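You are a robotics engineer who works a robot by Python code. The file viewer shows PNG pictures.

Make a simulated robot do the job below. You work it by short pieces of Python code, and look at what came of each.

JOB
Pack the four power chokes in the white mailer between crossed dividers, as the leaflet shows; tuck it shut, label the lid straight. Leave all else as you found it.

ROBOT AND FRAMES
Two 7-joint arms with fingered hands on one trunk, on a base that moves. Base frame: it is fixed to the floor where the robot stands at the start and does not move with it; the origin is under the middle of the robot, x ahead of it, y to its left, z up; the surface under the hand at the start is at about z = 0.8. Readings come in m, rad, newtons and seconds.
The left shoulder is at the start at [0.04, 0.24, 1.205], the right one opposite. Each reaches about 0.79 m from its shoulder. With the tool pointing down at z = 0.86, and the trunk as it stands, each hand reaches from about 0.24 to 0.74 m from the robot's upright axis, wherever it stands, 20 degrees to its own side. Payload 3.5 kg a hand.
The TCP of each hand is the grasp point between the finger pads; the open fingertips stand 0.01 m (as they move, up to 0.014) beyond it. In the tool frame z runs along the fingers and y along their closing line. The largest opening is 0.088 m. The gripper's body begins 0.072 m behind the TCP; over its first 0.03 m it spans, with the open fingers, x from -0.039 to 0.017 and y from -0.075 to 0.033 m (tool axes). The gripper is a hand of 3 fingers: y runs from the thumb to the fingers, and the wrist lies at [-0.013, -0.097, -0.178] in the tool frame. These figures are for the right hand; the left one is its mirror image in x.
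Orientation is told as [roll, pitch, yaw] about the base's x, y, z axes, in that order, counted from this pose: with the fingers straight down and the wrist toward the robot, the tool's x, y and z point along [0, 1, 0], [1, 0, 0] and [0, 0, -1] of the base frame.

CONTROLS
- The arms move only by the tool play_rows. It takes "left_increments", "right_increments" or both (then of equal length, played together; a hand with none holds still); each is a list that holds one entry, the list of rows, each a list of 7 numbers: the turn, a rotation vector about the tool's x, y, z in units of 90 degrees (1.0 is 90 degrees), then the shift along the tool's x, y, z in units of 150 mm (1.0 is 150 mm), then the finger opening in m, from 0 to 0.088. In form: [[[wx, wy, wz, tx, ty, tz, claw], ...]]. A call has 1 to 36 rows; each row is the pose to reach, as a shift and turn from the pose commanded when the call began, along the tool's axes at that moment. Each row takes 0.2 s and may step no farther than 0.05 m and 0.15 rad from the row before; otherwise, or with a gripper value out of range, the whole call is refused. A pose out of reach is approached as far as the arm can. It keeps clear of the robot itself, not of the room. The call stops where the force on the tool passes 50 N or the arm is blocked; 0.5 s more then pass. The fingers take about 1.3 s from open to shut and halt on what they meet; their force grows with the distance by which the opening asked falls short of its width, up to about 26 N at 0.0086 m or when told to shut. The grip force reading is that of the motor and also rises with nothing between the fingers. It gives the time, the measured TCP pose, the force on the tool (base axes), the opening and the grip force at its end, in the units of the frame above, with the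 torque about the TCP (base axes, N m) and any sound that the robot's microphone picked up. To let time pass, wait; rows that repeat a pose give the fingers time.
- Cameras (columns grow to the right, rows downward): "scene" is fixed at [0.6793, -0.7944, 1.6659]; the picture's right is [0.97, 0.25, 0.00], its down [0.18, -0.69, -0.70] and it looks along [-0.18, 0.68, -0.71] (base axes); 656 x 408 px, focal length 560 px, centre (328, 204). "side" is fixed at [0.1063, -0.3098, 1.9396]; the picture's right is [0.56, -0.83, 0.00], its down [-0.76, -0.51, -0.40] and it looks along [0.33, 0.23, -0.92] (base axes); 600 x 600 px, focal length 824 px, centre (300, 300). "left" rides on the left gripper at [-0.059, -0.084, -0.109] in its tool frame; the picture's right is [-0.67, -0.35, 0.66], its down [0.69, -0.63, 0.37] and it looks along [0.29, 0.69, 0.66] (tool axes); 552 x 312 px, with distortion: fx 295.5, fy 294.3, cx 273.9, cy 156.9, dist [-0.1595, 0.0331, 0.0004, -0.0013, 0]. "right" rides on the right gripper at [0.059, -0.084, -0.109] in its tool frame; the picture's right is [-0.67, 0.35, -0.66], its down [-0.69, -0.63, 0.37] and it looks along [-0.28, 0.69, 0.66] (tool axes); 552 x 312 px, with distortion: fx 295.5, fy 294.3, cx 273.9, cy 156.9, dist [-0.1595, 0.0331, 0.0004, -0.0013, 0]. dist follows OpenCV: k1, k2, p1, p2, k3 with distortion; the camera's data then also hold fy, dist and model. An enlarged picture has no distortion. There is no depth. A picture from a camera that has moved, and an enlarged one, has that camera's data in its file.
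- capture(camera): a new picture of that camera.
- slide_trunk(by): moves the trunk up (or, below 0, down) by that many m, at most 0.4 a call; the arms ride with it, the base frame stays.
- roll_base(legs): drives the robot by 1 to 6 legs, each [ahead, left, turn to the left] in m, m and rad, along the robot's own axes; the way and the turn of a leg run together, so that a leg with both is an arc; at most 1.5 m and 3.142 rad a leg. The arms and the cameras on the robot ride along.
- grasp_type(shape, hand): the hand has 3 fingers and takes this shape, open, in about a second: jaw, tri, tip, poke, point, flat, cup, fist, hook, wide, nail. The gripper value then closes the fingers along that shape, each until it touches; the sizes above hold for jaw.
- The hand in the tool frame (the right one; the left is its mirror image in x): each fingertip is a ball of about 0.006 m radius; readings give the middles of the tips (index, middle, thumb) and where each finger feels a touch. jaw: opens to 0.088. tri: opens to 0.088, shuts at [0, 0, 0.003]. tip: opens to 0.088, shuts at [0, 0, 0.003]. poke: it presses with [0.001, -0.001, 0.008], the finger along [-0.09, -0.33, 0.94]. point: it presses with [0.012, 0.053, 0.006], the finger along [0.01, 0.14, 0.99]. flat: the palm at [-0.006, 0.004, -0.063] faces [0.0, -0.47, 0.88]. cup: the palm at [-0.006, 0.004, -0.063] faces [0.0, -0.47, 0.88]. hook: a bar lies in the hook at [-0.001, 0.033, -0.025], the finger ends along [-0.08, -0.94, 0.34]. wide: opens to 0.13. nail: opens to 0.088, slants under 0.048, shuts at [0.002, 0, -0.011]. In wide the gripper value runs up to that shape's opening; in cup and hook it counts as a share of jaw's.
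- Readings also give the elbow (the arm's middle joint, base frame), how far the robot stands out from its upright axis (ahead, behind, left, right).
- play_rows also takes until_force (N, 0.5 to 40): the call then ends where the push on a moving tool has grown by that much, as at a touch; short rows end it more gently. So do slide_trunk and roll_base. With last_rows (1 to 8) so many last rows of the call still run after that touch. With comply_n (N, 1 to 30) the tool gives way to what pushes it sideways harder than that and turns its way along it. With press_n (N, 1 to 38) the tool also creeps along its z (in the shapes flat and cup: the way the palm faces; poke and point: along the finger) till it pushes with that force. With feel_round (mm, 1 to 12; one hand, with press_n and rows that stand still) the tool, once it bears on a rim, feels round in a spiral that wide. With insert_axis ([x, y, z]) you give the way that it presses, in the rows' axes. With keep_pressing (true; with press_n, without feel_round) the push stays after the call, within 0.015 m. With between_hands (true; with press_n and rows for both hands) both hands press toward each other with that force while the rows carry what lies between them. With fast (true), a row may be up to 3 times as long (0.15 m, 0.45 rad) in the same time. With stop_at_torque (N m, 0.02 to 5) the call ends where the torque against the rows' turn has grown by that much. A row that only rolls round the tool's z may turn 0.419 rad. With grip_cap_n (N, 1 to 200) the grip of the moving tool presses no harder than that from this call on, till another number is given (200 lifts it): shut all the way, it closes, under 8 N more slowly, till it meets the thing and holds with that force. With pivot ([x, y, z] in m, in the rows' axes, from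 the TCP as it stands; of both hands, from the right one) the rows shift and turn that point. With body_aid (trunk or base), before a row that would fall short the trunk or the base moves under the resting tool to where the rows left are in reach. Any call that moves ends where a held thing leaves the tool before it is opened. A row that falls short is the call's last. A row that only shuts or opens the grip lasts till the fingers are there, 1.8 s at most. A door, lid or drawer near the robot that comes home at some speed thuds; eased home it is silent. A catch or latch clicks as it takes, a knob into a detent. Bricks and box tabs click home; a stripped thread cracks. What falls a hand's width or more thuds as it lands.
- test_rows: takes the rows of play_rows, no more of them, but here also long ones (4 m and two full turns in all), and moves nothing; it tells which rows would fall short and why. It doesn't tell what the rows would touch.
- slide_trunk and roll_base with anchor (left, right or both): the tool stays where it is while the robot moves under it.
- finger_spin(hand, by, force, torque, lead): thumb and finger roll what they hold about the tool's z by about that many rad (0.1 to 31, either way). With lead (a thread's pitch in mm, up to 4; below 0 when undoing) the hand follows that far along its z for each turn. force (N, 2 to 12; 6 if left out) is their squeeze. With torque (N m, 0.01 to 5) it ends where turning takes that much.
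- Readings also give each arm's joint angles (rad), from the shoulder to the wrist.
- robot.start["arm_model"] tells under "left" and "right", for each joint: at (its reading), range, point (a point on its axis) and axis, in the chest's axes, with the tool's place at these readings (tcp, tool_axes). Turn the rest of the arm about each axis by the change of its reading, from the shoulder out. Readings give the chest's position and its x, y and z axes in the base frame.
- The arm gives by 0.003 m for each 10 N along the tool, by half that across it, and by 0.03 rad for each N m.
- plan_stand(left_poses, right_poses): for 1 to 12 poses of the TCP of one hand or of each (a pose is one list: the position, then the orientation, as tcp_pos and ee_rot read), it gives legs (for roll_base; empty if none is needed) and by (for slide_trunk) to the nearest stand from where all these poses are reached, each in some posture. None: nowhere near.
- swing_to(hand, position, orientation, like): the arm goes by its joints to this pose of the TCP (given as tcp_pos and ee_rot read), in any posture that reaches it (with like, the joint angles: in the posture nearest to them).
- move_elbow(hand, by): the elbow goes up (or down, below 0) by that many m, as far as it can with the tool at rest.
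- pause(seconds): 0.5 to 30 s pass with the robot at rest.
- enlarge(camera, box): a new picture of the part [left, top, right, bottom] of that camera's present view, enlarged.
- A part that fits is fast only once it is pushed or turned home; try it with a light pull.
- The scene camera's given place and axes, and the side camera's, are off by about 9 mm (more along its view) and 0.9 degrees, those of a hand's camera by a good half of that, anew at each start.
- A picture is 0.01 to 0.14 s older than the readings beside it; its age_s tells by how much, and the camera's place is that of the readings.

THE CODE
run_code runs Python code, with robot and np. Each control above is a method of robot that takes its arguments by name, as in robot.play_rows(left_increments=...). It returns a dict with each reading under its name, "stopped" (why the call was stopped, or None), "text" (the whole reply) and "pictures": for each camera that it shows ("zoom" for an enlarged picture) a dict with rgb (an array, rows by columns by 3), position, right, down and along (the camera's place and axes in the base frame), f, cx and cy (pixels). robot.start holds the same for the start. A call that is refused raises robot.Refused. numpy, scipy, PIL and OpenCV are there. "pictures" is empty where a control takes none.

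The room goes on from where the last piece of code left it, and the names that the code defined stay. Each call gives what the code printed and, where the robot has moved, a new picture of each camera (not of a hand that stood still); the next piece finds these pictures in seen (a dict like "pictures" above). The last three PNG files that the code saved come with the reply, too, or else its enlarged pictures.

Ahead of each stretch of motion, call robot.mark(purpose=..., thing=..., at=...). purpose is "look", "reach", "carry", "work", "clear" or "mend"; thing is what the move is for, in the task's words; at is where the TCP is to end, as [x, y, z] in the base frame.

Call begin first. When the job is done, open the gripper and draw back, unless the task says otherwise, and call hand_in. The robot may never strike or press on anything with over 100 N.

Request:
begin()

```text
The code runs in /workdir/runs/start0.
time_s: 0.0
left_tcp_pos: [0.3743, 0.1544, 0.9765]
left_ee_rot: [0.0, 0.004, 0.001]
left_ft_force: [-0.3, 0.3, 1.0]
left_wrist_torque: [0.0, 0.0, -0.01]
left_grip_width: 0.0878
left_finger_force: 0.1
left_shape: jaw
left_fingertips: [[-0.0048, 0.049, 0.0014], [0.0086, 0.0504, 0.0027], [-0.0003, -0.05, 0.0004]]
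left_joint angles: [0.281, -0.093, -0.188, 2.461, 0.932, -2.723, 1.265]
left_elbow: [0.1232, 0.1993, 0.916]
right_tcp_pos: [0.4817, -0.2428, 1.0111]
right_ee_rot: [0.0, 0.002, 0.001]
right_ft_force: [-1.5, 0.3, 0.2]
right_wrist_torque: [0.0, 0.01, 0.05]
right_grip_width: 0.0875
right_finger_force: 0.0
right_shape: jaw
right_fingertips: [[0.0051, 0.0487, 0.0023], [-0.0095, 0.0505, 0.0033], [0.0005, -0.0508, 0.0007]]
right_joint angles: [0.63, -0.052, 0.298, 2.124, 0.963, -2.594, 0.885]
right_elbow: [0.2161, -0.2095, 0.9615]
trunk travel left (down, up): [-0.282, 0.172]
robot x, y, heading: [0.0044, -0.0016, 0.001]
stands out: [0.545, 0.23, 0.302, 0.314]
chest position: [-0.0025, -0.0005, 1.2064]
chest axes: [[0.9966, 0.0, -0.0819], [0.0, 1.0, 0.0002], [0.0819, -0.0002, 0.9966]]
at 0 s; pictures: scene, right, left, side
```

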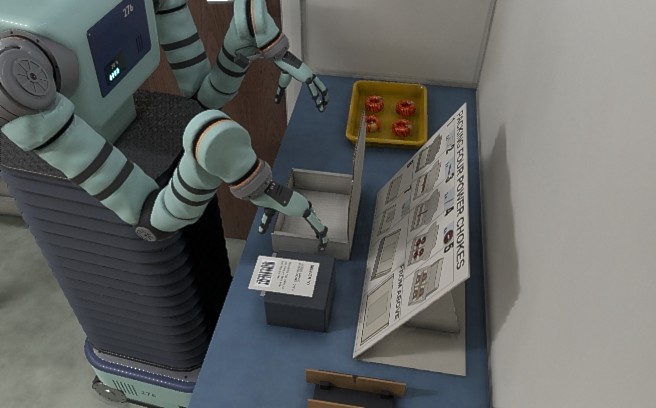

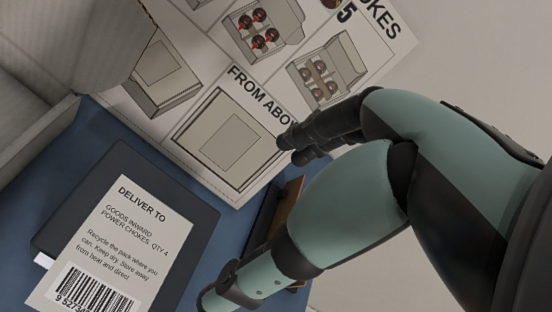

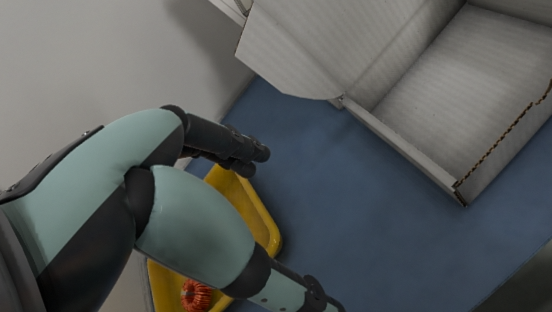

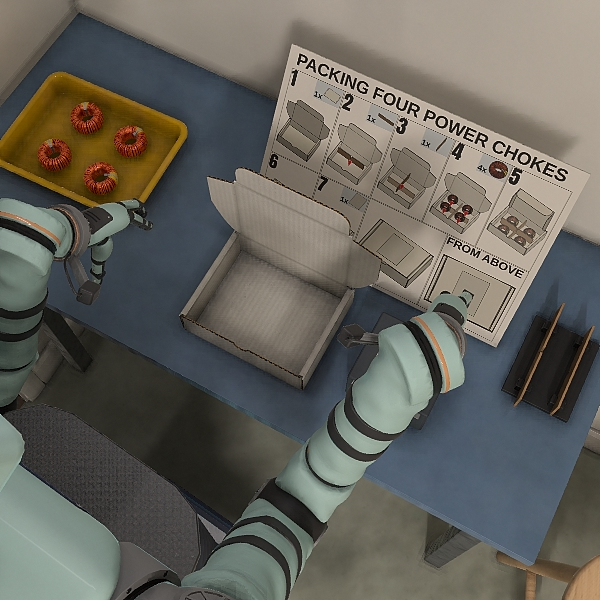

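```python
from PIL import Image
import json
def sv(p,name):
    Image.fromarray(np.asarray(p['rgb']).astype('uint8')).save(name)
print({k:(type(v)) for k,v in robot.start.items()})
print(robot.start['arm_model'])
for k,p in robot.start['pictures'].items():
    print(k,{a:b for a,b in p.items() if a!='rgb'})
r=robot.enlarge(camera='side',box=[255,35,445,225]); sv(r['pictures']['zoom'],'a.png')
print({a:b for a,b in r['pictures']['zoom'].items() if a!='rgb'}, r['pictures']['zoom']['rgb'].shape)
r=robot.enlarge(camera='side',box=[410,100,600,290]); sv(r['pictures']['zoom'],'b.png')
r=robot.enlarge(camera='side',box=[340,170,540,370]); sv(r['pictures']['zoom'],'c.png')
```

```text
{'stopped': <class 'NoneType'>, 'text': <class 'str'>, 'time_s': <class 'float'>, 'left_tcp_pos': <class 'list'>, 'left_ee_rot': <class 'list'>, 'left_ft_force': <class 'list'>, 'left_wrist_torque': <class 'list'>, 'left_grip_width': <class 'float'>, 'left_finger_force': <class 'float'>, 'left_shape': <class 'str'>, 'left_fingertips': <class 'list'>, 'left_joint angles': <class 'list'>, 'left_elbow': <class 'list'>, 'right_tcp_pos': <class 'list'>, 'right_ee_rot': <class 'list'>, 'right_ft_force': <class 'list'>, 'right_wrist_torque': <class 'list'>, 'right_grip_width': <class 'float'>, 'right_finger_force': <class 'float'>, 'right_shape': <class 'str'>, 'right_fingertips': <class 'list'>, 'right_joint angles': <class 'list'>, 'right_elbow': <class 'list'>, 'trunk travel left (down, up)': <class 'list'>, 'robot x, y, heading': <class 'list'>, 'stands out': <class 'list'>, 'chest position': <class 'list'>, 'chest axes': <class 'list'>, 'pictures': <class 'dict'>, 'arm_model': <class 'dict'>}
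{'left': {'at': [0.28135, -0.0932, -0.18867, 2.46126, 0.9327, -2.72202, 1.26501], 'range': [[-1.15192, 2.96706], [-0.40143, 2.56563], [-2.56563, 2.56563], [0.03491, 2.51327], [-2.86234, 2.86234], [-2.86234, 2.86234], [-3.00197, 3.00197]], 'point': [[0.0375, 0.1732, 0.001], [0.043, 0.2404, 0.0018], [0.0663, 0.231, -0.085], [0.1475, 0.2014, -0.2794], [0.2076, 0.1856, -0.2064], [0.2814, 0.1687, -0.0274], [0.3181, 0.1687, -0.0684]], 'axis': [[0.0006, -0.9554, -0.2953], [0.9601, -0.082, 0.2672], [-0.2584, 0.104, 0.9604], [-0.2847, -0.9582, 0.0272], [-0.3797, 0.0867, -0.921], [-0.949, -0.2613, -0.1764], [-0.6656, -0.0005, 0.7463]], 'slides': [False, False, False, False, False, False, False], 'tcp': [0.3927, 0.1561, -0.1966], 'tool_axes': [[-0.0006, 1.0, 0.0001], [0.9966, 0.0006, 0.0825], [0.0825, 0.0001, -0.9966]]}, 'right': {'at': [0.62919, -0.05323, 0.2988, 2.12337, 0.96377, -2.59373, 0.88488], 'range': [[-1.15192, 2.96706], [-0.40143, 2.56563], [-2.56563, 2.56563], [0.03491, 2.51327], [-2.86234, 2.86234], [-2.86234, 2.86234], [-3.00197, 3.00197]], 'point': [[0.0375, -0.1728, 0.0011], [0.0492, -0.239, 0.0048], [0.0992, -0.2294, -0.0698], [0.24, -0.2106, -0.2283], [0.3043, -0.2244, -0.1585], [0.3854, -0.2554, 0.0155], [0.422, -0.2554, -0.0256]], 'axis': [[-0.0006, -0.9553, 0.2957], [-0.8073, -0.174, -0.5639], [0.5539, 0.1061, -0.8258], [-0.0431, -0.9869, -0.1557], [0.417, -0.1594, 0.8948], [0.833, -0.5485, 0.0731], [0.6659, -0.0001, -0.7461]], 'slides': [False, False, False, False, False, False, False], 'tcp': [0.4967, -0.2428, -0.1537], 'tool_axes': [[0.0, 1.0, -0.0001], [0.9966, 0.0, 0.0828], [0.0828, -0.0001, -0.9966]]}}
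scene {'position': array([ 0.6793, -0.7944,  1.6659]), 'right': array([0.9679, 0.2514, 0.    ]), 'down': array([ 0.1784, -0.6872, -0.7043]), 'along': array([-0.177 ,  0.6816, -0.7099]), 'f': 560.5, 'cx': 328.0, 'cy': 204.0, 'age_s': 0.036}
right {'position': array([ 0.3973, -0.1849,  1.1198]), 'right': array([ 0.3497, -0.6704,  0.6544]), 'down': array([-0.6293, -0.6856, -0.366 ]), 'along': array([ 0.694 , -0.2838, -0.6617]), 'f': 295.5, 'cx': 273.9, 'cy': 156.9, 'fy': 294.3, 'dist': array([-0.1595,  0.0331,  0.0004, -0.0013,  0.    ]), 'model': 'radial', 'age_s': 0.031}
left {'position': array([0.2926, 0.0967, 1.0865]), 'right': array([-0.3495, -0.6697, -0.6552]), 'down': array([-0.6311,  0.6852, -0.3637]), 'along': array([ 0.6924,  0.2864, -0.6622]), 'f': 295.5, 'cx': 273.9, 'cy': 156.9, 'fy': 294.3, 'dist': array([-0.1595,  0.0331,  0.0004, -0.0013,  0.    ]), 'model': 'radial', 'age_s': 0.043}
side {'position': array([ 0.1063, -0.3098,  1.9396]), 'right': array([ 0.5612, -0.8277,  0.    ]), 'down': array([-0.7583, -0.5141, -0.401 ]), 'along': array([ 0.3319,  0.225 , -0.9161]), 'f': 824.2, 'cx': 300.0, 'cy': 300.0, 'age_s': 0.042}
{'position': array([ 0.1063, -0.3098,  1.9396]), 'right': array([ 0.5612, -0.8277,  0.    ]), 'down': array([-0.7583, -0.5141, -0.401 ]), 'along': array([ 0.3319,  0.225 , -0.9161]), 'f': 2602.9, 'cx': 142.1, 'cy': 836.8, 'age_s': 0.042} (600, 600, 3)
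at 0 s; pictures: a.png, b.png, c.png
```

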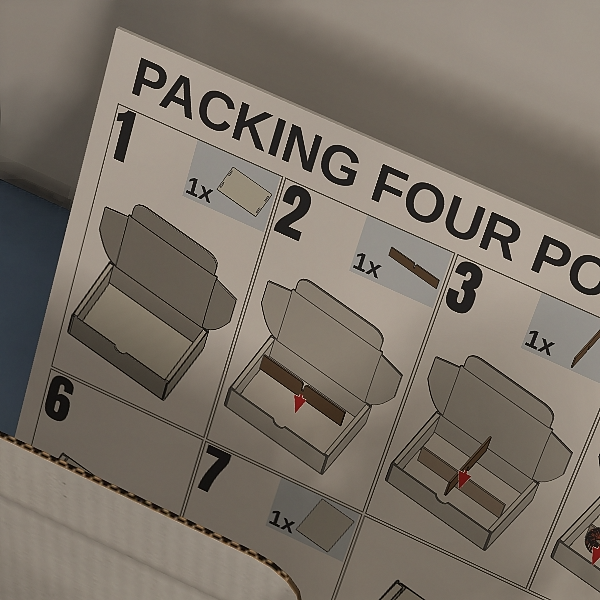

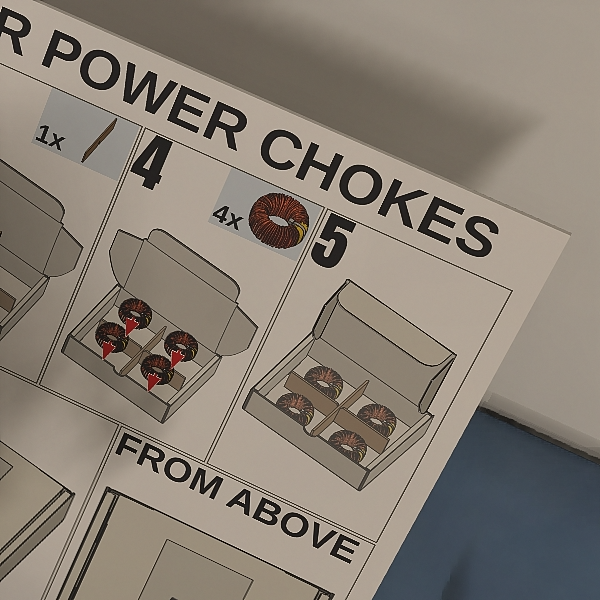

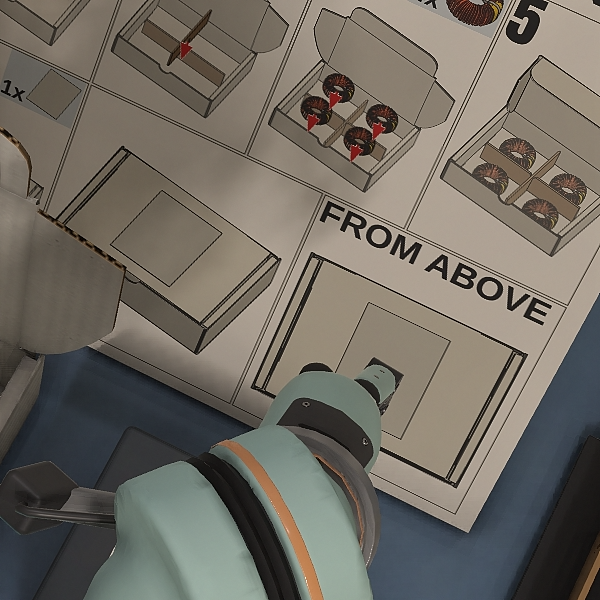

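```python
Z={}
def zoom(cam,box,name=None):
    r=robot.enlarge(camera=cam,box=box); p=r['pictures']['zoom']
    if name: sv(p,name+'.png'); Z[name]=p
    return p
zoom('side',[170,155,410,395],'s_box')
zoom('side',[480,290,600,430],'s_div')
zoom('scene',[255,95,385,275],'c_box')
```

```text
at 0 s; pictures: s_box.png, s_div.png, c_box.png
```

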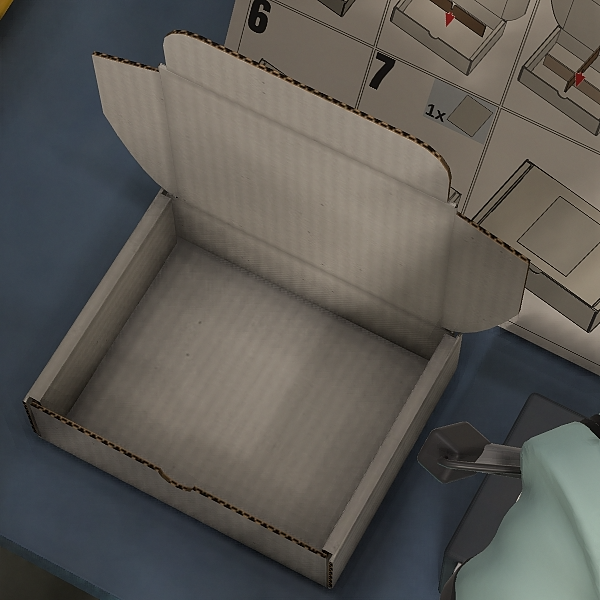

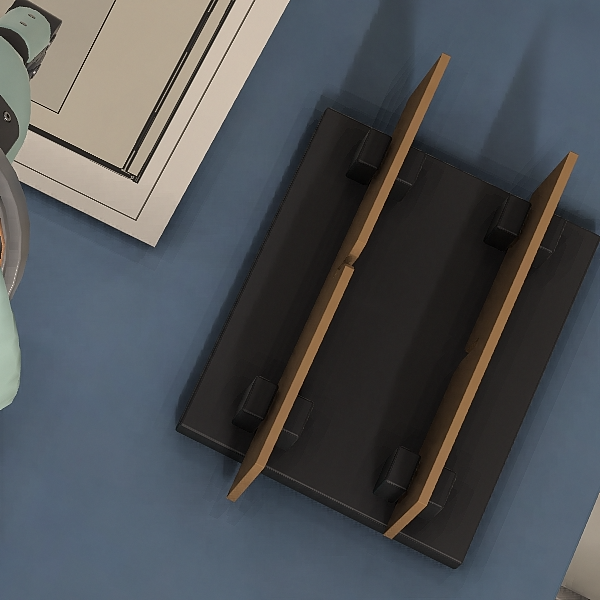

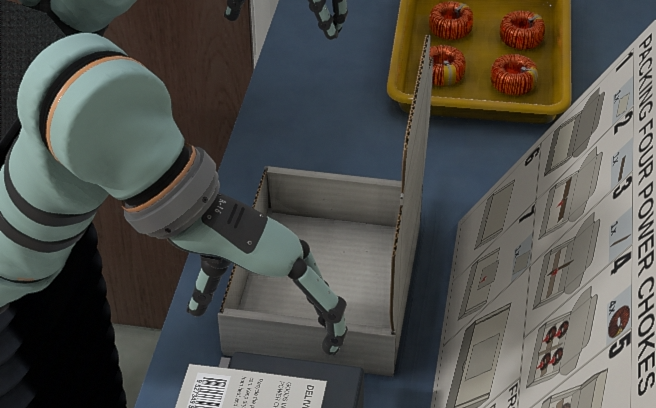

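```python
zoom('scene',[235,235,365,345],'c_lab')
zoom('scene',[290,340,420,408],'c_div')
zoom('side',[0,60,200,230],'s_ch')
```

```text
at 0 s; pictures: c_lab.png, c_div.png, s_ch.png
```

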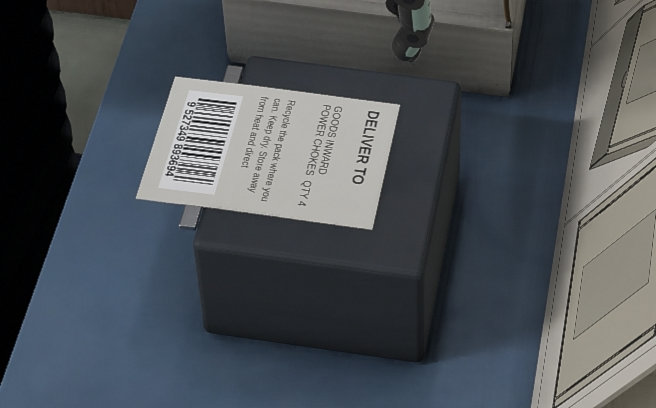

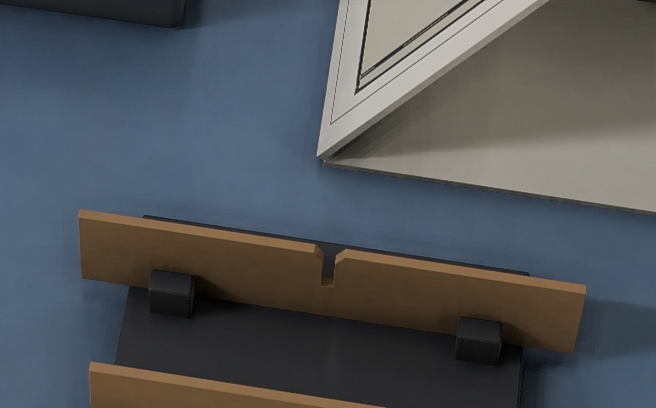

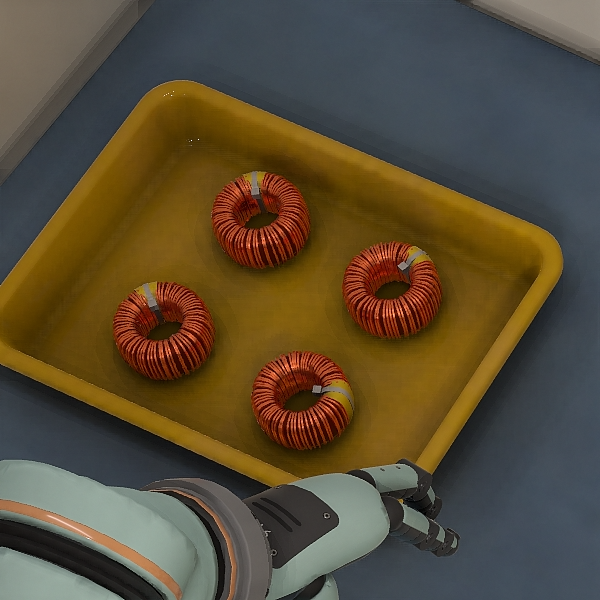

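```python
zoom('side',[270,60,370,165],'l1')
zoom('side',[480,160,570,265],'l5')
zoom('scene',[350,130,470,260],'l6')
```

```text
at 0 s; pictures: l1.png, l5.png, l6.png
```

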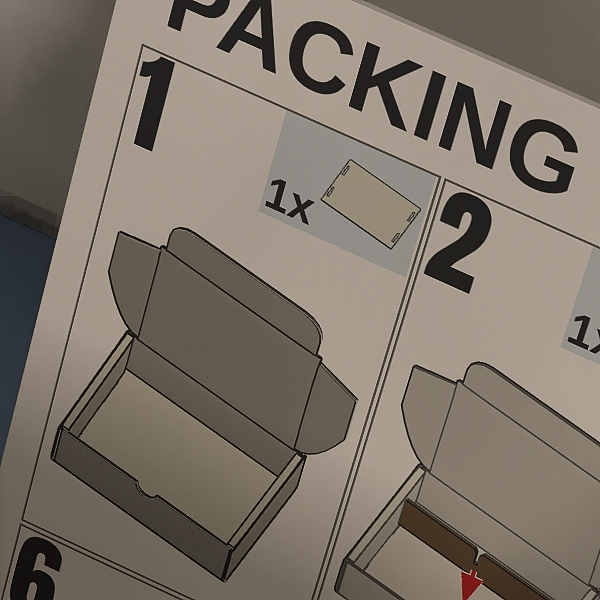

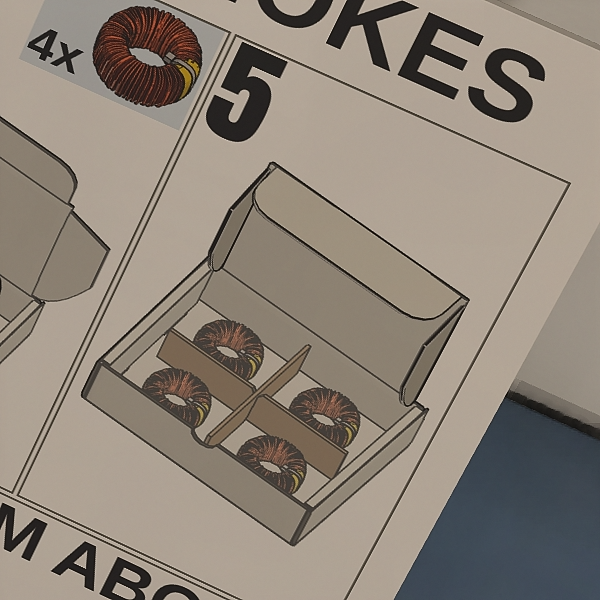

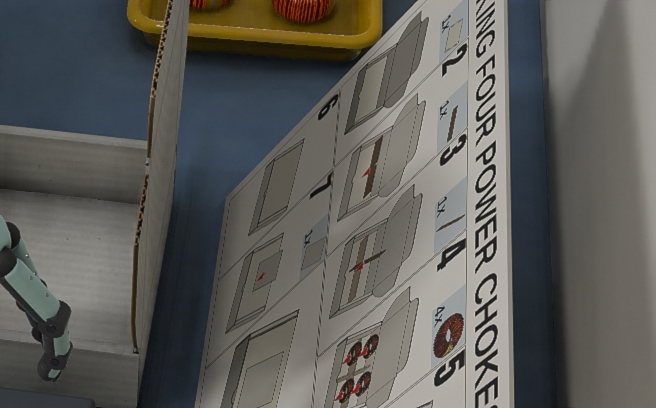

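```python
zoom('right',[150,40,330,220],'r_lf')
zoom('right',[10,130,240,312],'r_lab')
zoom('left',[230,0,552,220],'l_box')
```

```text
at 0 s; pictures: r_lf.png, r_lab.png, l_box.png
```

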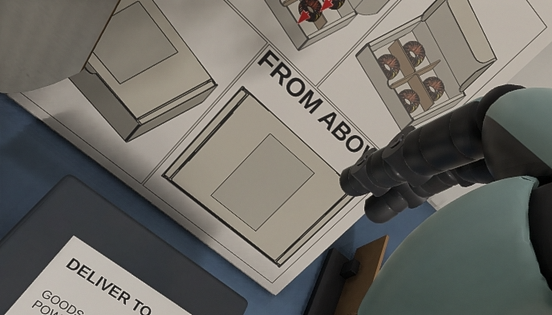

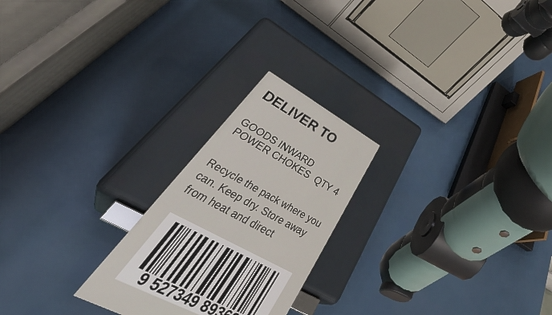

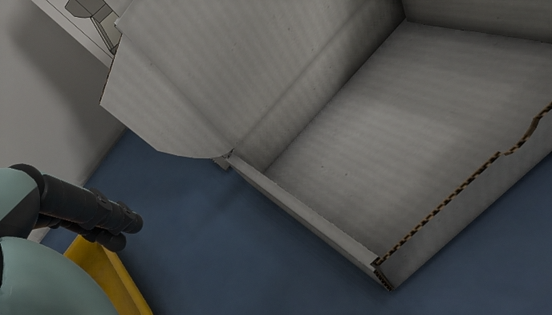

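```python
import cv2
from scipy.spatial.transform import Rotation as Rot
from scipy.optimize import least_squares
np.set_printoptions(precision=4,suppress=True,linewidth=150)
def ray(p,u,v):
    f=p['f']; fy=p.get('fy',f)
    if p.get('dist') is not None and np.any(p['dist']):
        K=np.array([[f,0,p['cx']],[0,fy,p['cy']],[0,0,1]])
        x,y=cv2.undistortPoints(np.array([[[u,v]]],float),K,np.array(p['dist'])).ravel()
    else: x,y=(u-p['cx'])/f,(v-p['cy'])/fy
    d=np.array(p['right'])*x+np.array(p['down'])*y+np.array(p['along'])
    return np.array(p['position']),d/np.linalg.norm(d)
def onz(p,u,v,z):
    o,d=ray(p,u,v); return o+d*(z-o[2])/d[2]
def proj(p,X):
    X=np.atleast_2d(X)-np.array(p['position'])
    x=X@p['right']/(X@p['along']); y=X@p['down']/(X@p['along'])
    if p.get('dist') is not None and np.any(p['dist']):
        k1,k2,p1,p2,k3=p['dist']; r2=x*x+y*y; s=1+k1*r2+k2*r2*r2+k3*r2**3
        x,y=x*s+2*p1*x*y+p2*(r2+2*x*x), y*s+p1*(r2+2*y*y)+2*p2*x*y
    return np.c_[p['f']*x+p['cx'],p.get('fy',p['f'])*y+p['cy']]
def tri(obs):
    A=np.zeros((3,3));b=np.zeros(3);R=[]
    for p,u,v in obs:
        o,d=ray(p,u,v);M=np.eye(3)-np.outer(d,d);A+=M;b+=M@o;R.append((o,M))
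    X=np.linalg.solve(A,b)
    return X,[round(float(np.linalg.norm(M@(X-o))),4) for o,M in R]
for k in Z: print(k,{a:b for a,b in Z[k].items() if a in('f','fy','cx','cy','dist')},Z[k]['rgb'].shape)
print('FL top',tri([(Z['s_box'],26,401),(Z['c_box'],267,167),(Z['l_box'],373,268)]))
print('FR top',tri([(Z['s_box'],332,556),(Z['c_box'],218,316)]))
print('FL bot',tri([(Z['s_box'],37,433),(Z['l_box'],391,291)]))
print('wing L tip',tri([(Z['s_box'],94,54),(Z['c_box'],428,36),(Z['l_box'],100,103)]))
print('BL top',tri([(Z['s_box'],164,190),(Z['l_box'],224,159)]))
print('div1 ends',tri([(Z['s_div'],446,55),(Z['c_div'],586,289)]),tri([(Z['s_div'],233,500),(Z['c_div'],80,214)]))
print('label',tri([(Z['c_lab'],400,104),(Z['r_lab'],268,71)]),tri([(Z['c_lab'],373,229),(Z['r_lab'],380,146)]),tri([(Z['c_lab'],175,77),(Z['r_lab'],75,296)]))
print('leaflet corner',tri([(Z['s_div'],155,246),(Z['c_div'],319,157),(Z['r_lab'],445,122)]))
zoom('side',[170,290,260,380],'s_FL');zoom('side',[260,320,350,410],'s_FR');zoom('side',[300,220,400,320],'s_BR')
```

```text
s_box {'f': 2060.6, 'cx': 325.0, 'cy': 362.5} (600, 600, 3)
s_div {'f': 3532.5, 'cx': -685.7, 'cy': 42.9} (600, 600, 3)
c_box {'f': 1270.4, 'cx': 346.1, 'cy': 247.1} (408, 656, 3)
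c_lab {'f': 2078.9, 'cx': 431.9, 'cy': -115.0} (408, 656, 3)
c_div {'f': 2828.3, 'cx': 191.8, 'cy': -621.4} (408, 656, 3)
s_ch {'f': 2472.7, 'cx': 900.0, 'cy': 765.0} (600, 600, 3)
l1 {'f': 4710.0, 'cx': 185.7, 'cy': 1371.4} (600, 600, 3)
l5 {'f': 4710.0, 'cx': -985.7, 'cy': 800.0} (600, 600, 3)
l6 {'f': 1759.1, 'cx': 70.6, 'cy': 232.2} (408, 656, 3)
r_lf {'f': 489.7, 'cx': 336.2, 'cy': 205.6} (315, 552, 3)
r_lab {'f': 428.0, 'cx': 498.5, 'cy': 45.2} (315, 552, 3)
l_box {'f': 347.5, 'cx': 147.1, 'cy': 226.6} (315, 552, 3)
FL top (array([0.3777, 0.0823, 0.8485]), [0.0083, 0.0059, 0.0029])
FR top (array([ 0.3979, -0.1184,  0.858 ]), [0.0081, 0.0081])
FL bot (array([0.3776, 0.0837, 0.8041]), [0.0064, 0.0064])
wing L tip (array([0.521 , 0.128 , 0.9889]), [0.0093, 0.0065, 0.0068])
BL top (array([0.5415, 0.101 , 0.8413]), [0.0035, 0.0035])
div1 ends (array([ 0.6975, -0.3636,  0.8627]), [0.0073, 0.0073]) (array([ 0.5347, -0.3747,  0.8455]), [0.001, 0.001])
label (array([ 0.5062, -0.1785,  0.8721]), [0.0034, 0.0034]) (array([ 0.5137, -0.255 ,  0.8739]), [0.0027, 0.0027]) (array([ 0.3924, -0.1892,  0.8679]), [0.0016, 0.0016])
leaflet corner (array([ 0.6055, -0.3124,  0.8094]), [0.0078, 0.0074, 0.0035])
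at 0 s; pictures: s_FL.png, s_FR.png, s_BR.png
```

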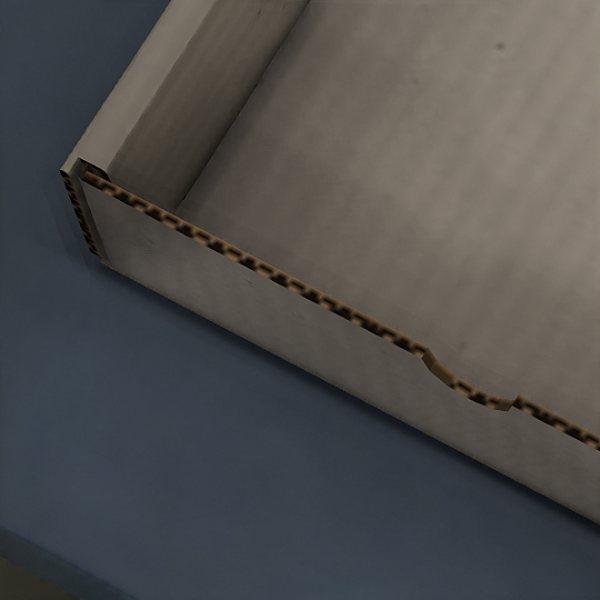

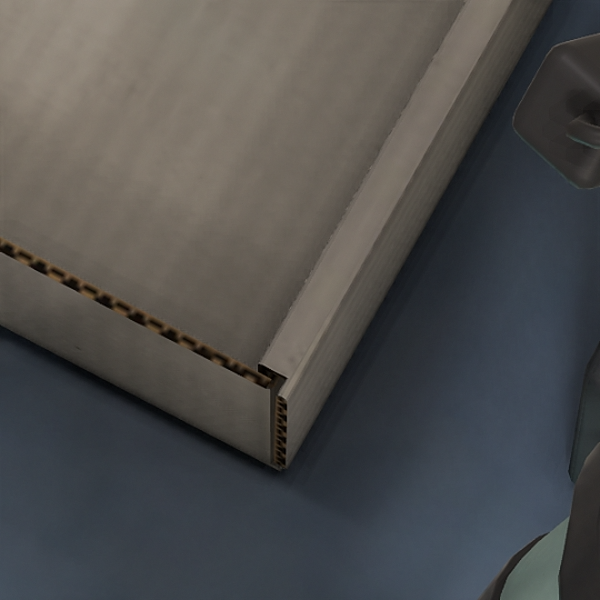

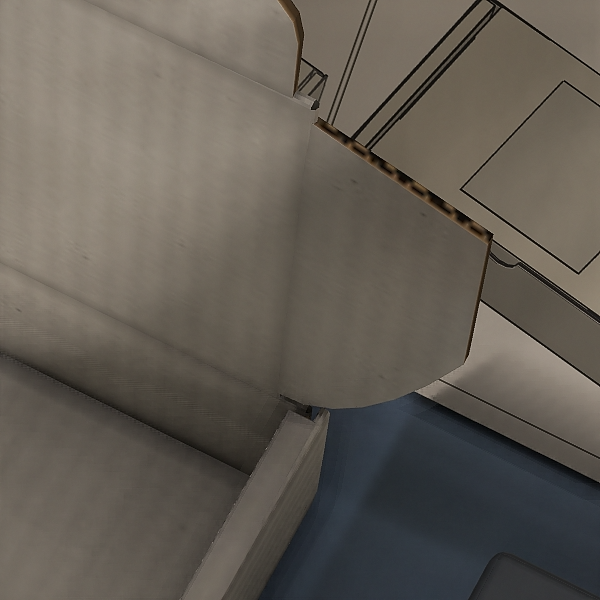

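```python
R0=np.array([[0,1,0],[1,0,0],[0,0,-1]],float).T  # columns tool x,y,z
def Rtool(rpy): return Rot.from_euler('xyz',rpy).as_matrix()@R0
def tips(st,h):
    R=Rtool(st[h+'_ee_rot']); return np.array(st[h+'_tcp_pos'])+np.array(st[h+'_fingertips'])@R.T
st0=robot.start
from PIL import ImageDraw
def sheet(items,name,cols=3,size=400):
    rows=(len(items)+cols-1)//cols
    im=Image.new('RGB',(cols*size,rows*size))
    for i,a in enumerate(items):
        a=Image.fromarray(a) if isinstance(a,np.ndarray) else a
        im.paste(a,((i%cols)*size,(i//cols)*size))
    im.save(name)
def marks(p,pts,col=(255,0,0),r=3):
    im=Image.fromarray(np.asarray(p['rgb']).astype('uint8')); d=ImageDraw.Draw(im)
    for (u,v) in proj(p,pts): d.ellipse([u-r,v-r,u+r,v+r],outline=col)
    return im
for h in ['left','right']:
    print(h,tips(st0,h))
    for c in ['scene','side',h]: print(c,proj(st0['pictures'][c],tips(st0,h)))
p=zoom('scene',[265,65,345,125],'c_tl'); marks(p,tips(st0,'left')).save('c_tl.png')
p=zoom('scene',[250,195,340,260],'c_tr'); marks(p,tips(st0,'right')).save('c_tr.png')
p=zoom('side',[70,190,170,290],'s_tl'); marks(p,tips(st0,'left')).save('s_tl.png')
```

```text
left [[0.4233 0.1496 0.9749]
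 [0.4247 0.1631 0.9736]
 [0.3243 0.154  0.9763]]
scene [[323.0335 105.2601]
 [325.2928 102.2839]
 [278.8319  96.7378]]
side [[147.295  232.2893]
 [140.1937 227.0076]
 [ 96.4496 286.3899]]
left [[260.703  147.6994]
 [247.4037 161.9321]
 [331.1336 306.2368]]
right [[ 0.5304 -0.2377  1.0087]
 [ 0.5322 -0.2522  1.0077]
 [ 0.4309 -0.2424  1.0105]]
scene [[325.3252 238.5025]
 [324.0512 246.0708]
 [263.6633 227.9983]]
side [[445.5162 311.9254]
 [456.4821 317.2878]
 [406.9001 377.6344]]
right [[288.9252 145.6392]
 [303.8254 160.5306]
 [220.1811 303.192 ]]
at 0 s; pictures: c_tl.png, c_tr.png, s_tl.png
```

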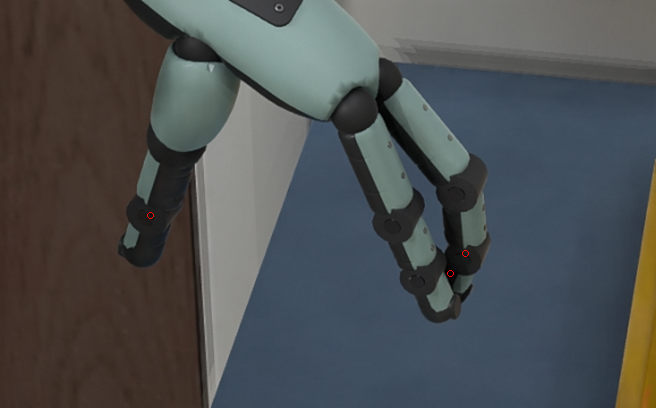

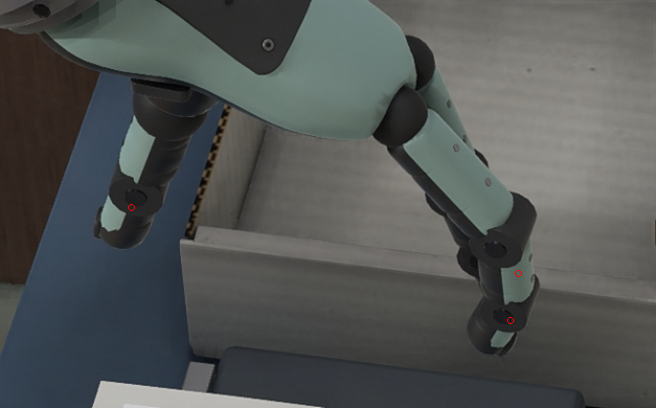

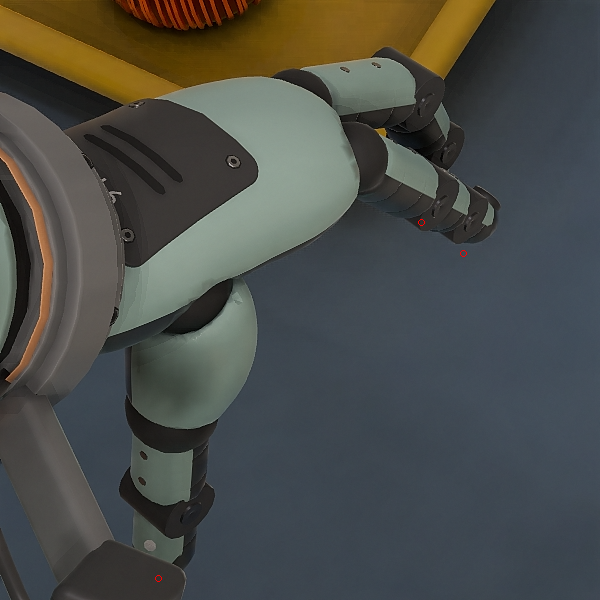

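```python
zoom('scene',[260,160,370,230],'c_b1');zoom('scene',[260,205,370,275],'c_b2');zoom('scene',[320,95,430,175],'c_b3')
```

```text
at 0 s; pictures: c_b1.png, c_b2.png, c_b3.png
```

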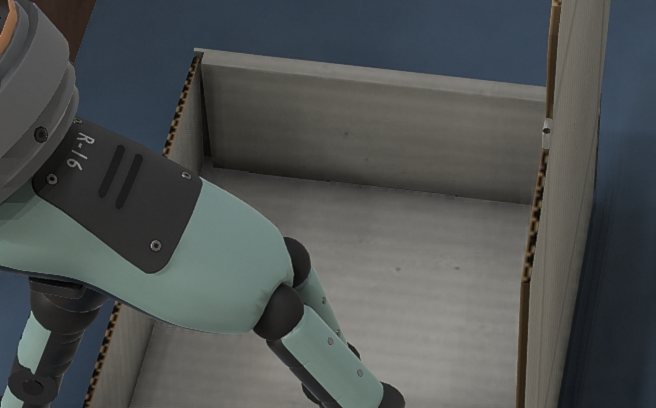

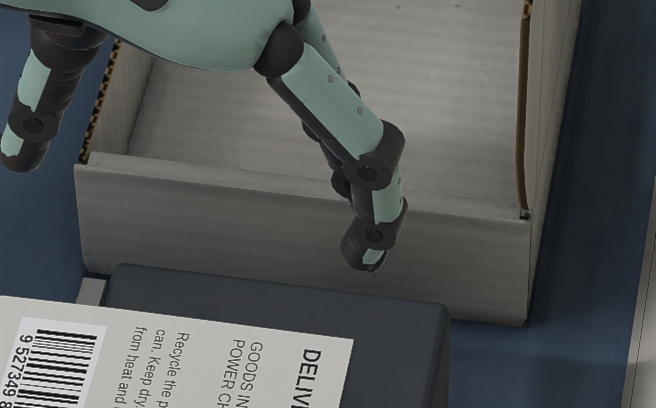

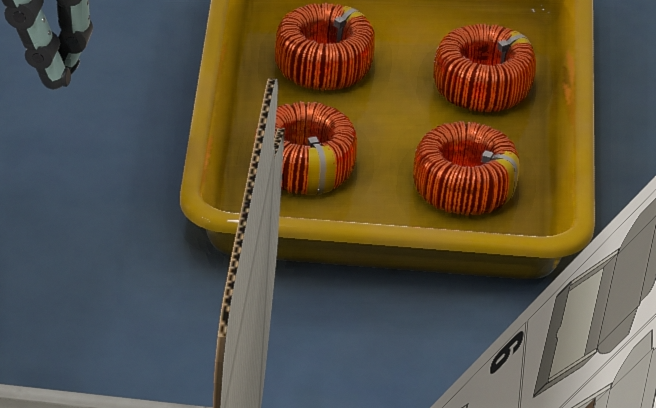

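```python
zoom('side',[195,155,295,255],'s_BL');zoom('left',[380,120,552,230],'l_FL');zoom('left',[215,0,400,130],'l_BL')
```

```text
at 0 s; pictures: s_BL.png, l_FL.png, l_BL.png
```

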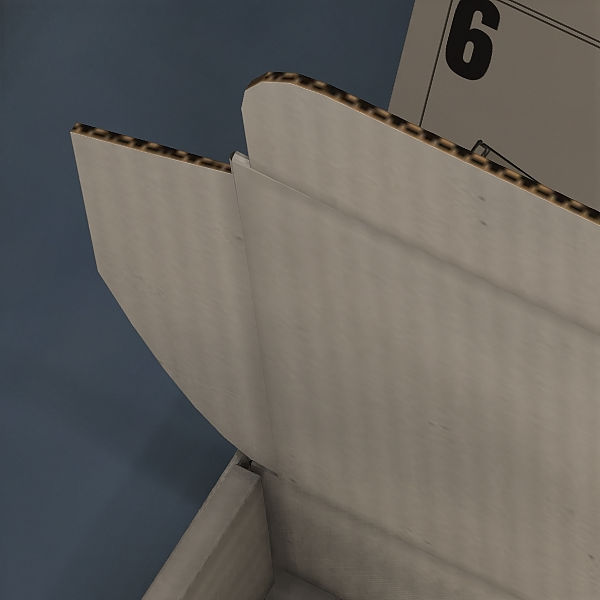

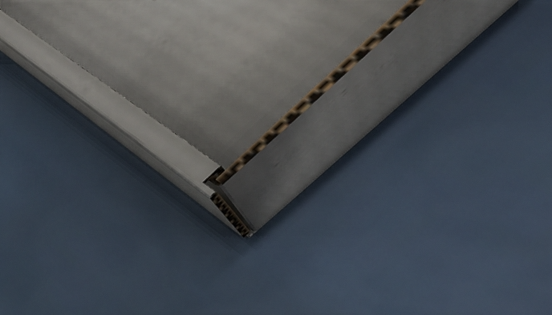

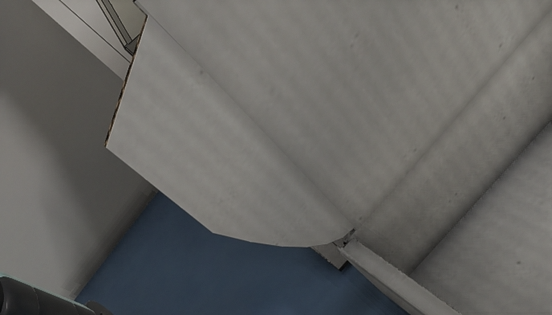

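```python
zoom('scene',[420,90,530,160],'c_lf1');zoom('scene',[410,240,520,310],'c_lf2');zoom('right',[0,0,200,190],'r_box')
```

```text
at 0 s; pictures: c_lf1.png, c_lf2.png, r_box.png
```

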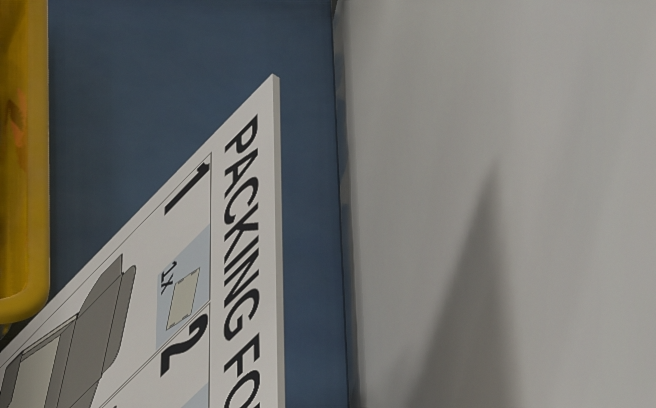

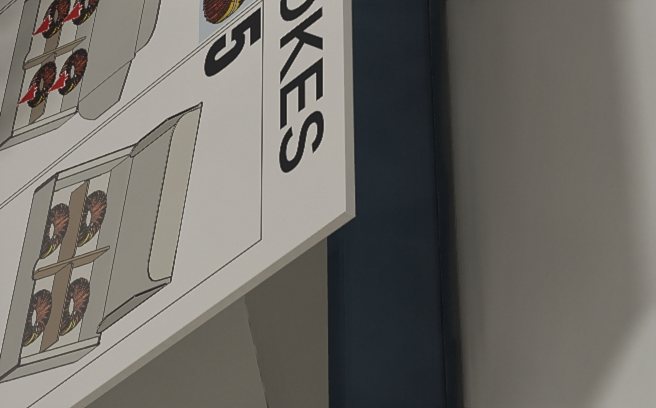

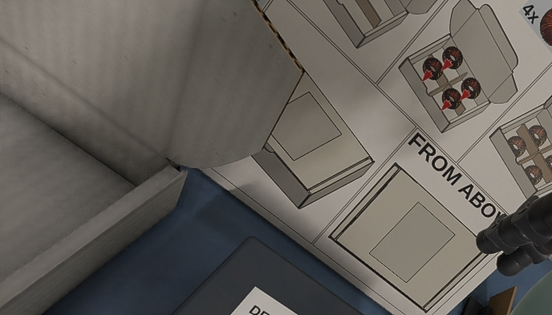

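```python
p=zoom('left',[200,110,320,200],'l_tip'); marks(p,tips(st0,'left')).save('l_tip.png')
print({a:b for a,b in p.items() if a!='rgb'})
p=zoom('right',[235,110,355,200],'r_tip'); marks(p,tips(st0,'right')).save('r_tip.png')
print({a:b for a,b in p.items() if a!='rgb'})
p=zoom('side',[420,260,520,360],'s_tr'); marks(p,tips(st0,'right')).save('s_tr.png')
```

```text
{'position': array([0.2926, 0.0967, 1.0865]), 'right': array([-0.3495, -0.6697, -0.6552]), 'down': array([-0.6311,  0.6852, -0.3637]), 'along': array([ 0.6924,  0.2864, -0.6622]), 'f': 1015.3, 'cx': 324.7, 'cy': 163.9, 'age_s': 0.043}
{'position': array([ 0.3973, -0.1849,  1.1198]), 'right': array([ 0.3497, -0.6704,  0.6544]), 'down': array([-0.6293, -0.6856, -0.366 ]), 'along': array([ 0.694 , -0.2838, -0.6617]), 'f': 1010.8, 'cx': 201.6, 'cy': 163.8, 'age_s': 0.031}
at 0 s; pictures: l_tip.png, r_tip.png, s_tr.png
```

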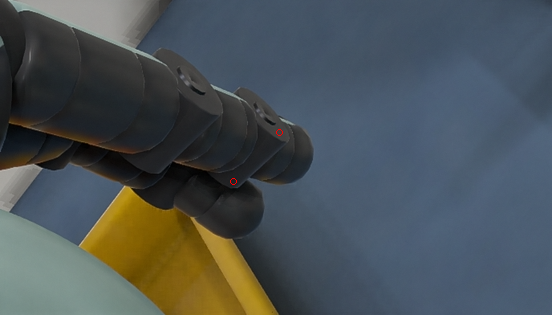

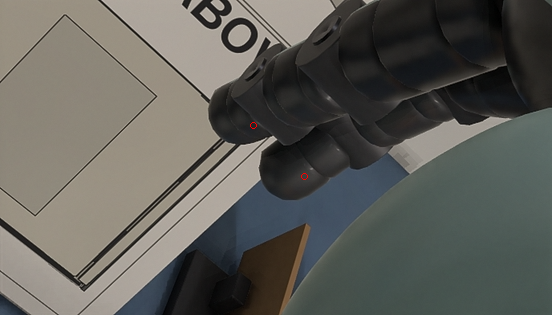

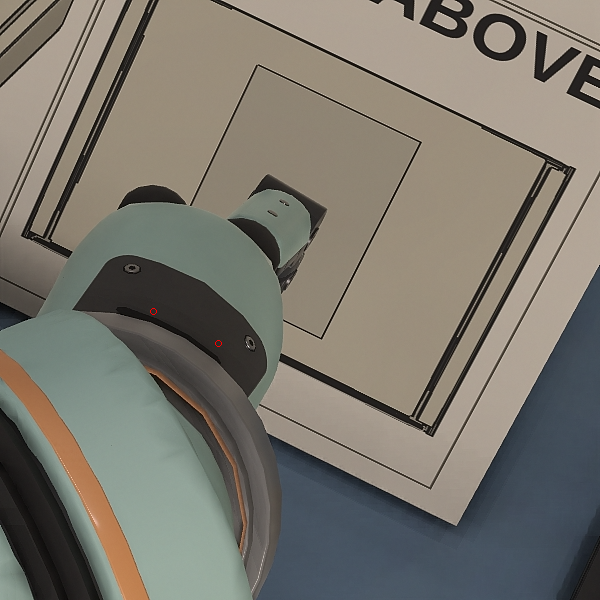

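```python
sv_a=None
CAM={'s':'side','c':'scene','l':'left','r':'right'}
camof={k:CAM[k[0]] for k in Z}
for k in ['l1','l5']: camof[k]='side'
camof['l6']='scene'
COR={c:np.zeros(6) for c in CAM.values()}
def cor(p,cam,x=None):
    x=COR[cam] if x is None else x
    Rc=np.c_[p['right'],p['down'],p['along']]
    U,_,Vt=np.linalg.svd(Rc); Rc=U@Vt
    R=Rc@Rot.from_rotvec(x[:3]).as_matrix()
    q=dict(p); q['position']=np.array(p['position'])+Rc@x[3:]; q['right'],q['down'],q['along']=R.T
    return q
PTS={
'FLt':[('s_FL',61,170),('c_b1',195,49),('l_FL',211,197)],
'FLb':[('s_FL',97,255),('l_FL',246,237)],
'FRt':[('s_FR',287,400),('c_b2',75,166)],
'FRb':[('s_FR',286,470),('c_b2',87,272)],
'BRt':[('s_BR',328,411),('c_b2',529,222),('r_box',187,169)],
'wLt':[('s_BL',71,132),('l_BL',106,147)],
'wLl':[('s_BL',98,270),('l_BL',214,233)],
'wRt':[('s_BR',490,241),('r_box',303,72),('c_b1',523,281)],
'wRl':[('s_BR',467,361),('r_box',265,148)],
'lfTL':[('l1',142,45),('c_lf1',211,153)],
'lfTR':[('l5',570,183),('c_lf2',261,239)],
'lfBRc':[('s_tr',457,526),('c_div',317,156),('r_lab',445,122)],
'lfBR':[('s_tr',432,488),('c_div',331,124)],
'faBR':[('s_tr',432,435),('c_div',357,92),('r_tip',83,290)],
'faL1':[('s_tr',258,65),('r_tip',69,15)],
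'faL2':[('s_tr',421,142),('r_tip',157,96)],
'faL3':[('s_tr',322,338),('r_tip',35,215)],
'd1f':[('s_div',446,55),('c_div',586,289),('r_tip',307,224)],
'd1n':[('s_div',262,465),('c_div',80,214)],
'd2n':[('s_div',422,505),('c_div',90,367)],
'lb1':[('c_lab',400,104),('r_lab',268,71)],
'lb2':[('c_lab',373,229),('r_lab',380,146)],
'lb3':[('c_lab',175,77),('r_lab',75,296)],
's5a':[('l5',273,163),('c_lf2',202,103)],
't1':[('s_ch',152,303),('c_b3',340,22)],
't2':[('s_ch',256,191),('c_b3',503,44)],
't3':[('s_ch',403,266),('c_b3',487,156)],
't4':[('s_ch',317,389),('c_b3',314,141)],
}
tl,tr=tips(st0,'left'),tips(st0,'right')
KNOWN=[('c_tl',141,248,tl[2]),('c_tl',437,304,tl[0]),('c_tr',122,226,tr[2]),('c_tr',490,331,tr[1]),('s_tl',476,220,tl[0]),
('l_tip',281,151,tl[0]),('l_tip',231,206,tl[1]),('r_tip',240,113,tr[0]),('r_tip',291,168,tr[1])]
P3={}
def rayerr(p,u,v,X):
    o,d=ray(p,u,v); w=X-o; L=np.linalg.norm(w); e=w/L-d
    return np.array([e@p['right'],e@p['down']]),L
EXTRA=[]
def BA(verbose=True):
    cams=list(COR); names=list(PTS)
    x0=np.r_[np.concatenate([COR[c] for c in cams]),np.concatenate([tri([(cor(Z[k],camof[k]),u,v) for k,u,v in PTS[n]])[0] for n in names])]
    def res(x,rep=False):
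        C={c:x[6*i:6*i+6] for i,c in enumerate(cams)}; X=dict(zip(names,x[24:].reshape(-1,3)))
        cp={}
        def g(k):
            if k not in cp: cp[k]=cor(Z[k],camof[k],C[camof[k]])
            return cp[k]
        r=[]
        for c in cams:
            s=(0.012,0.007) if c in('side','scene') else (0.008,0.004)
            r+=list(C[c][:3]/s[0])+list(C[c][3:]/np.array([s[1],s[1],s[1]*1.5]))
        for n in names:
            o=[]
            for k,u,v in PTS[n]:
                e,L=rayerr(g(k),u,v,X[n]); r+=list(e*L/0.0007); o.append(round(float(np.linalg.norm(e)*L*1000),1))
            if rep: print(n,X[n],o)
        for k,u,v,Xk in KNOWN:
            e,L=rayerr(g(k),u,v,Xk); r+=list(e*L/0.001)
            if rep: print(k,e*L*1000)
        for f in EXTRA: r+=list(np.atleast_1d(f(X)))
        return np.array(r)
    s=least_squares(res,x0,loss='soft_l1',f_scale=2.0,x_scale=0.01)
    for i,c in enumerate(cams): COR[c]=s.x[6*i:6*i+6]
    P3.update(zip(names,s.x[24:].reshape(-1,3)))
    if verbose: res(s.x,True)
    print(COR)
EXTRA=[lambda X:[(X['FLt'][2]-X['FRt'][2])/0.001,(X['BRt'][2]-X['FRt'][2])/0.001,(X['FLb'][2]-X['FRb'][2])/0.001,(X['d1f'][2]-X['d1n'][2])/0.001,(X['lfTL'][2]-X['lfTR'][2])/0.001,(X['t1'][2]-X['t3'][2])/0.001,(X['t2'][2]-X['t4'][2])/0.001]]
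BA()
```

```text
FLt [0.3744 0.0819 0.8563] [0.2, 0.3, 0.3]
FLb [0.3758 0.0816 0.8032] [0.2, 0.2]
FRt [ 0.3931 -0.1159  0.857 ] [0.4, 0.4]
FRb [ 0.394  -0.1158  0.803 ] [0.3, 0.3]
BRt [ 0.5474 -0.1013  0.8574] [0.2, 0.2, 0.3]
wLt [0.5237 0.1276 0.9821] [0.1, 0.1]
wLl [0.5241 0.1278 0.9198] [0.3, 0.3]
wRt [ 0.5486 -0.1321  0.9835] [0.3, 0.2, 0.1]
wRl [ 0.5462 -0.1341  0.9283] [0.2, 0.2]
lfTL [0.7005 0.1083 1.0387] [0.3, 0.2]
lfTR [ 0.7367 -0.2903  1.0391] [0.2, 0.2]
lfBRc [ 0.6037 -0.3127  0.8074] [0.3, 0.3, 0.6]
lfBR [ 0.606  -0.3032  0.8135] [0.0, 0.0]
faBR [ 0.6126 -0.2966  0.8256] [0.1, 0.5, 0.4]
faL1 [ 0.6406 -0.2192  0.8919] [0.3, 0.3]
faL2 [ 0.6457 -0.2599  0.8898] [0.0, 0.0]
faL3 [ 0.6151 -0.2629  0.8355] [0.1, 0.1]
d1f [ 0.6992 -0.3605  0.8498] [0.2, 0.3, 0.3]
d1n [ 0.5389 -0.3761  0.8498] [0.1, 0.1]
d2n [ 0.5559 -0.4244  0.849 ] [0.0, 0.0]
lb1 [ 0.508  -0.1793  0.8767] [0.1, 0.1]
lb2 [ 0.5154 -0.2553  0.8771] [0.4, 0.4]
lb3 [ 0.395  -0.1909  0.8766] [0.0, 0.0]
s5a [ 0.719  -0.2324  1.0181] [0.0, 0.0]
t1 [0.4994 0.4377 0.8263] [0.1, 0.2]
t2 [0.5848 0.4374 0.8275] [0.1, 0.1]
t3 [0.5916 0.3421 0.8265] [0.2, 0.2]
t4 [0.5068 0.3313 0.8274] [0.2, 0.2]
c_tl [0.0387 0.066 ]
c_tl [0.0065 0.572 ]
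c_tr [-0.2377 -1.206 ]
c_tr [0.7623 0.5138]
s_tl [-0.9734 -0.4496]
l_tip [-0.0027  0.3083]
l_tip [ 0.6734 -0.7991]
r_tip [0.1229 0.5012]
r_tip [ 0.3843 -0.0614]
{'side': array([-0.0086,  0.0023,  0.0025, -0.0058, -0.0015,  0.0061]), 'scene': array([ 0.0083,  0.0016, -0.0019,  0.0029,  0.003 , -0.0161]), 'left': array([ 0.0001, -0.0037, -0.0025,  0.0003, -0.0037,  0.0016]), 'right': array([-0.0052, -0.0033,  0.0028,  0.0029,  0.0006,  0.0023])}
at 0 s; pictures: none, as the robot has not moved
```

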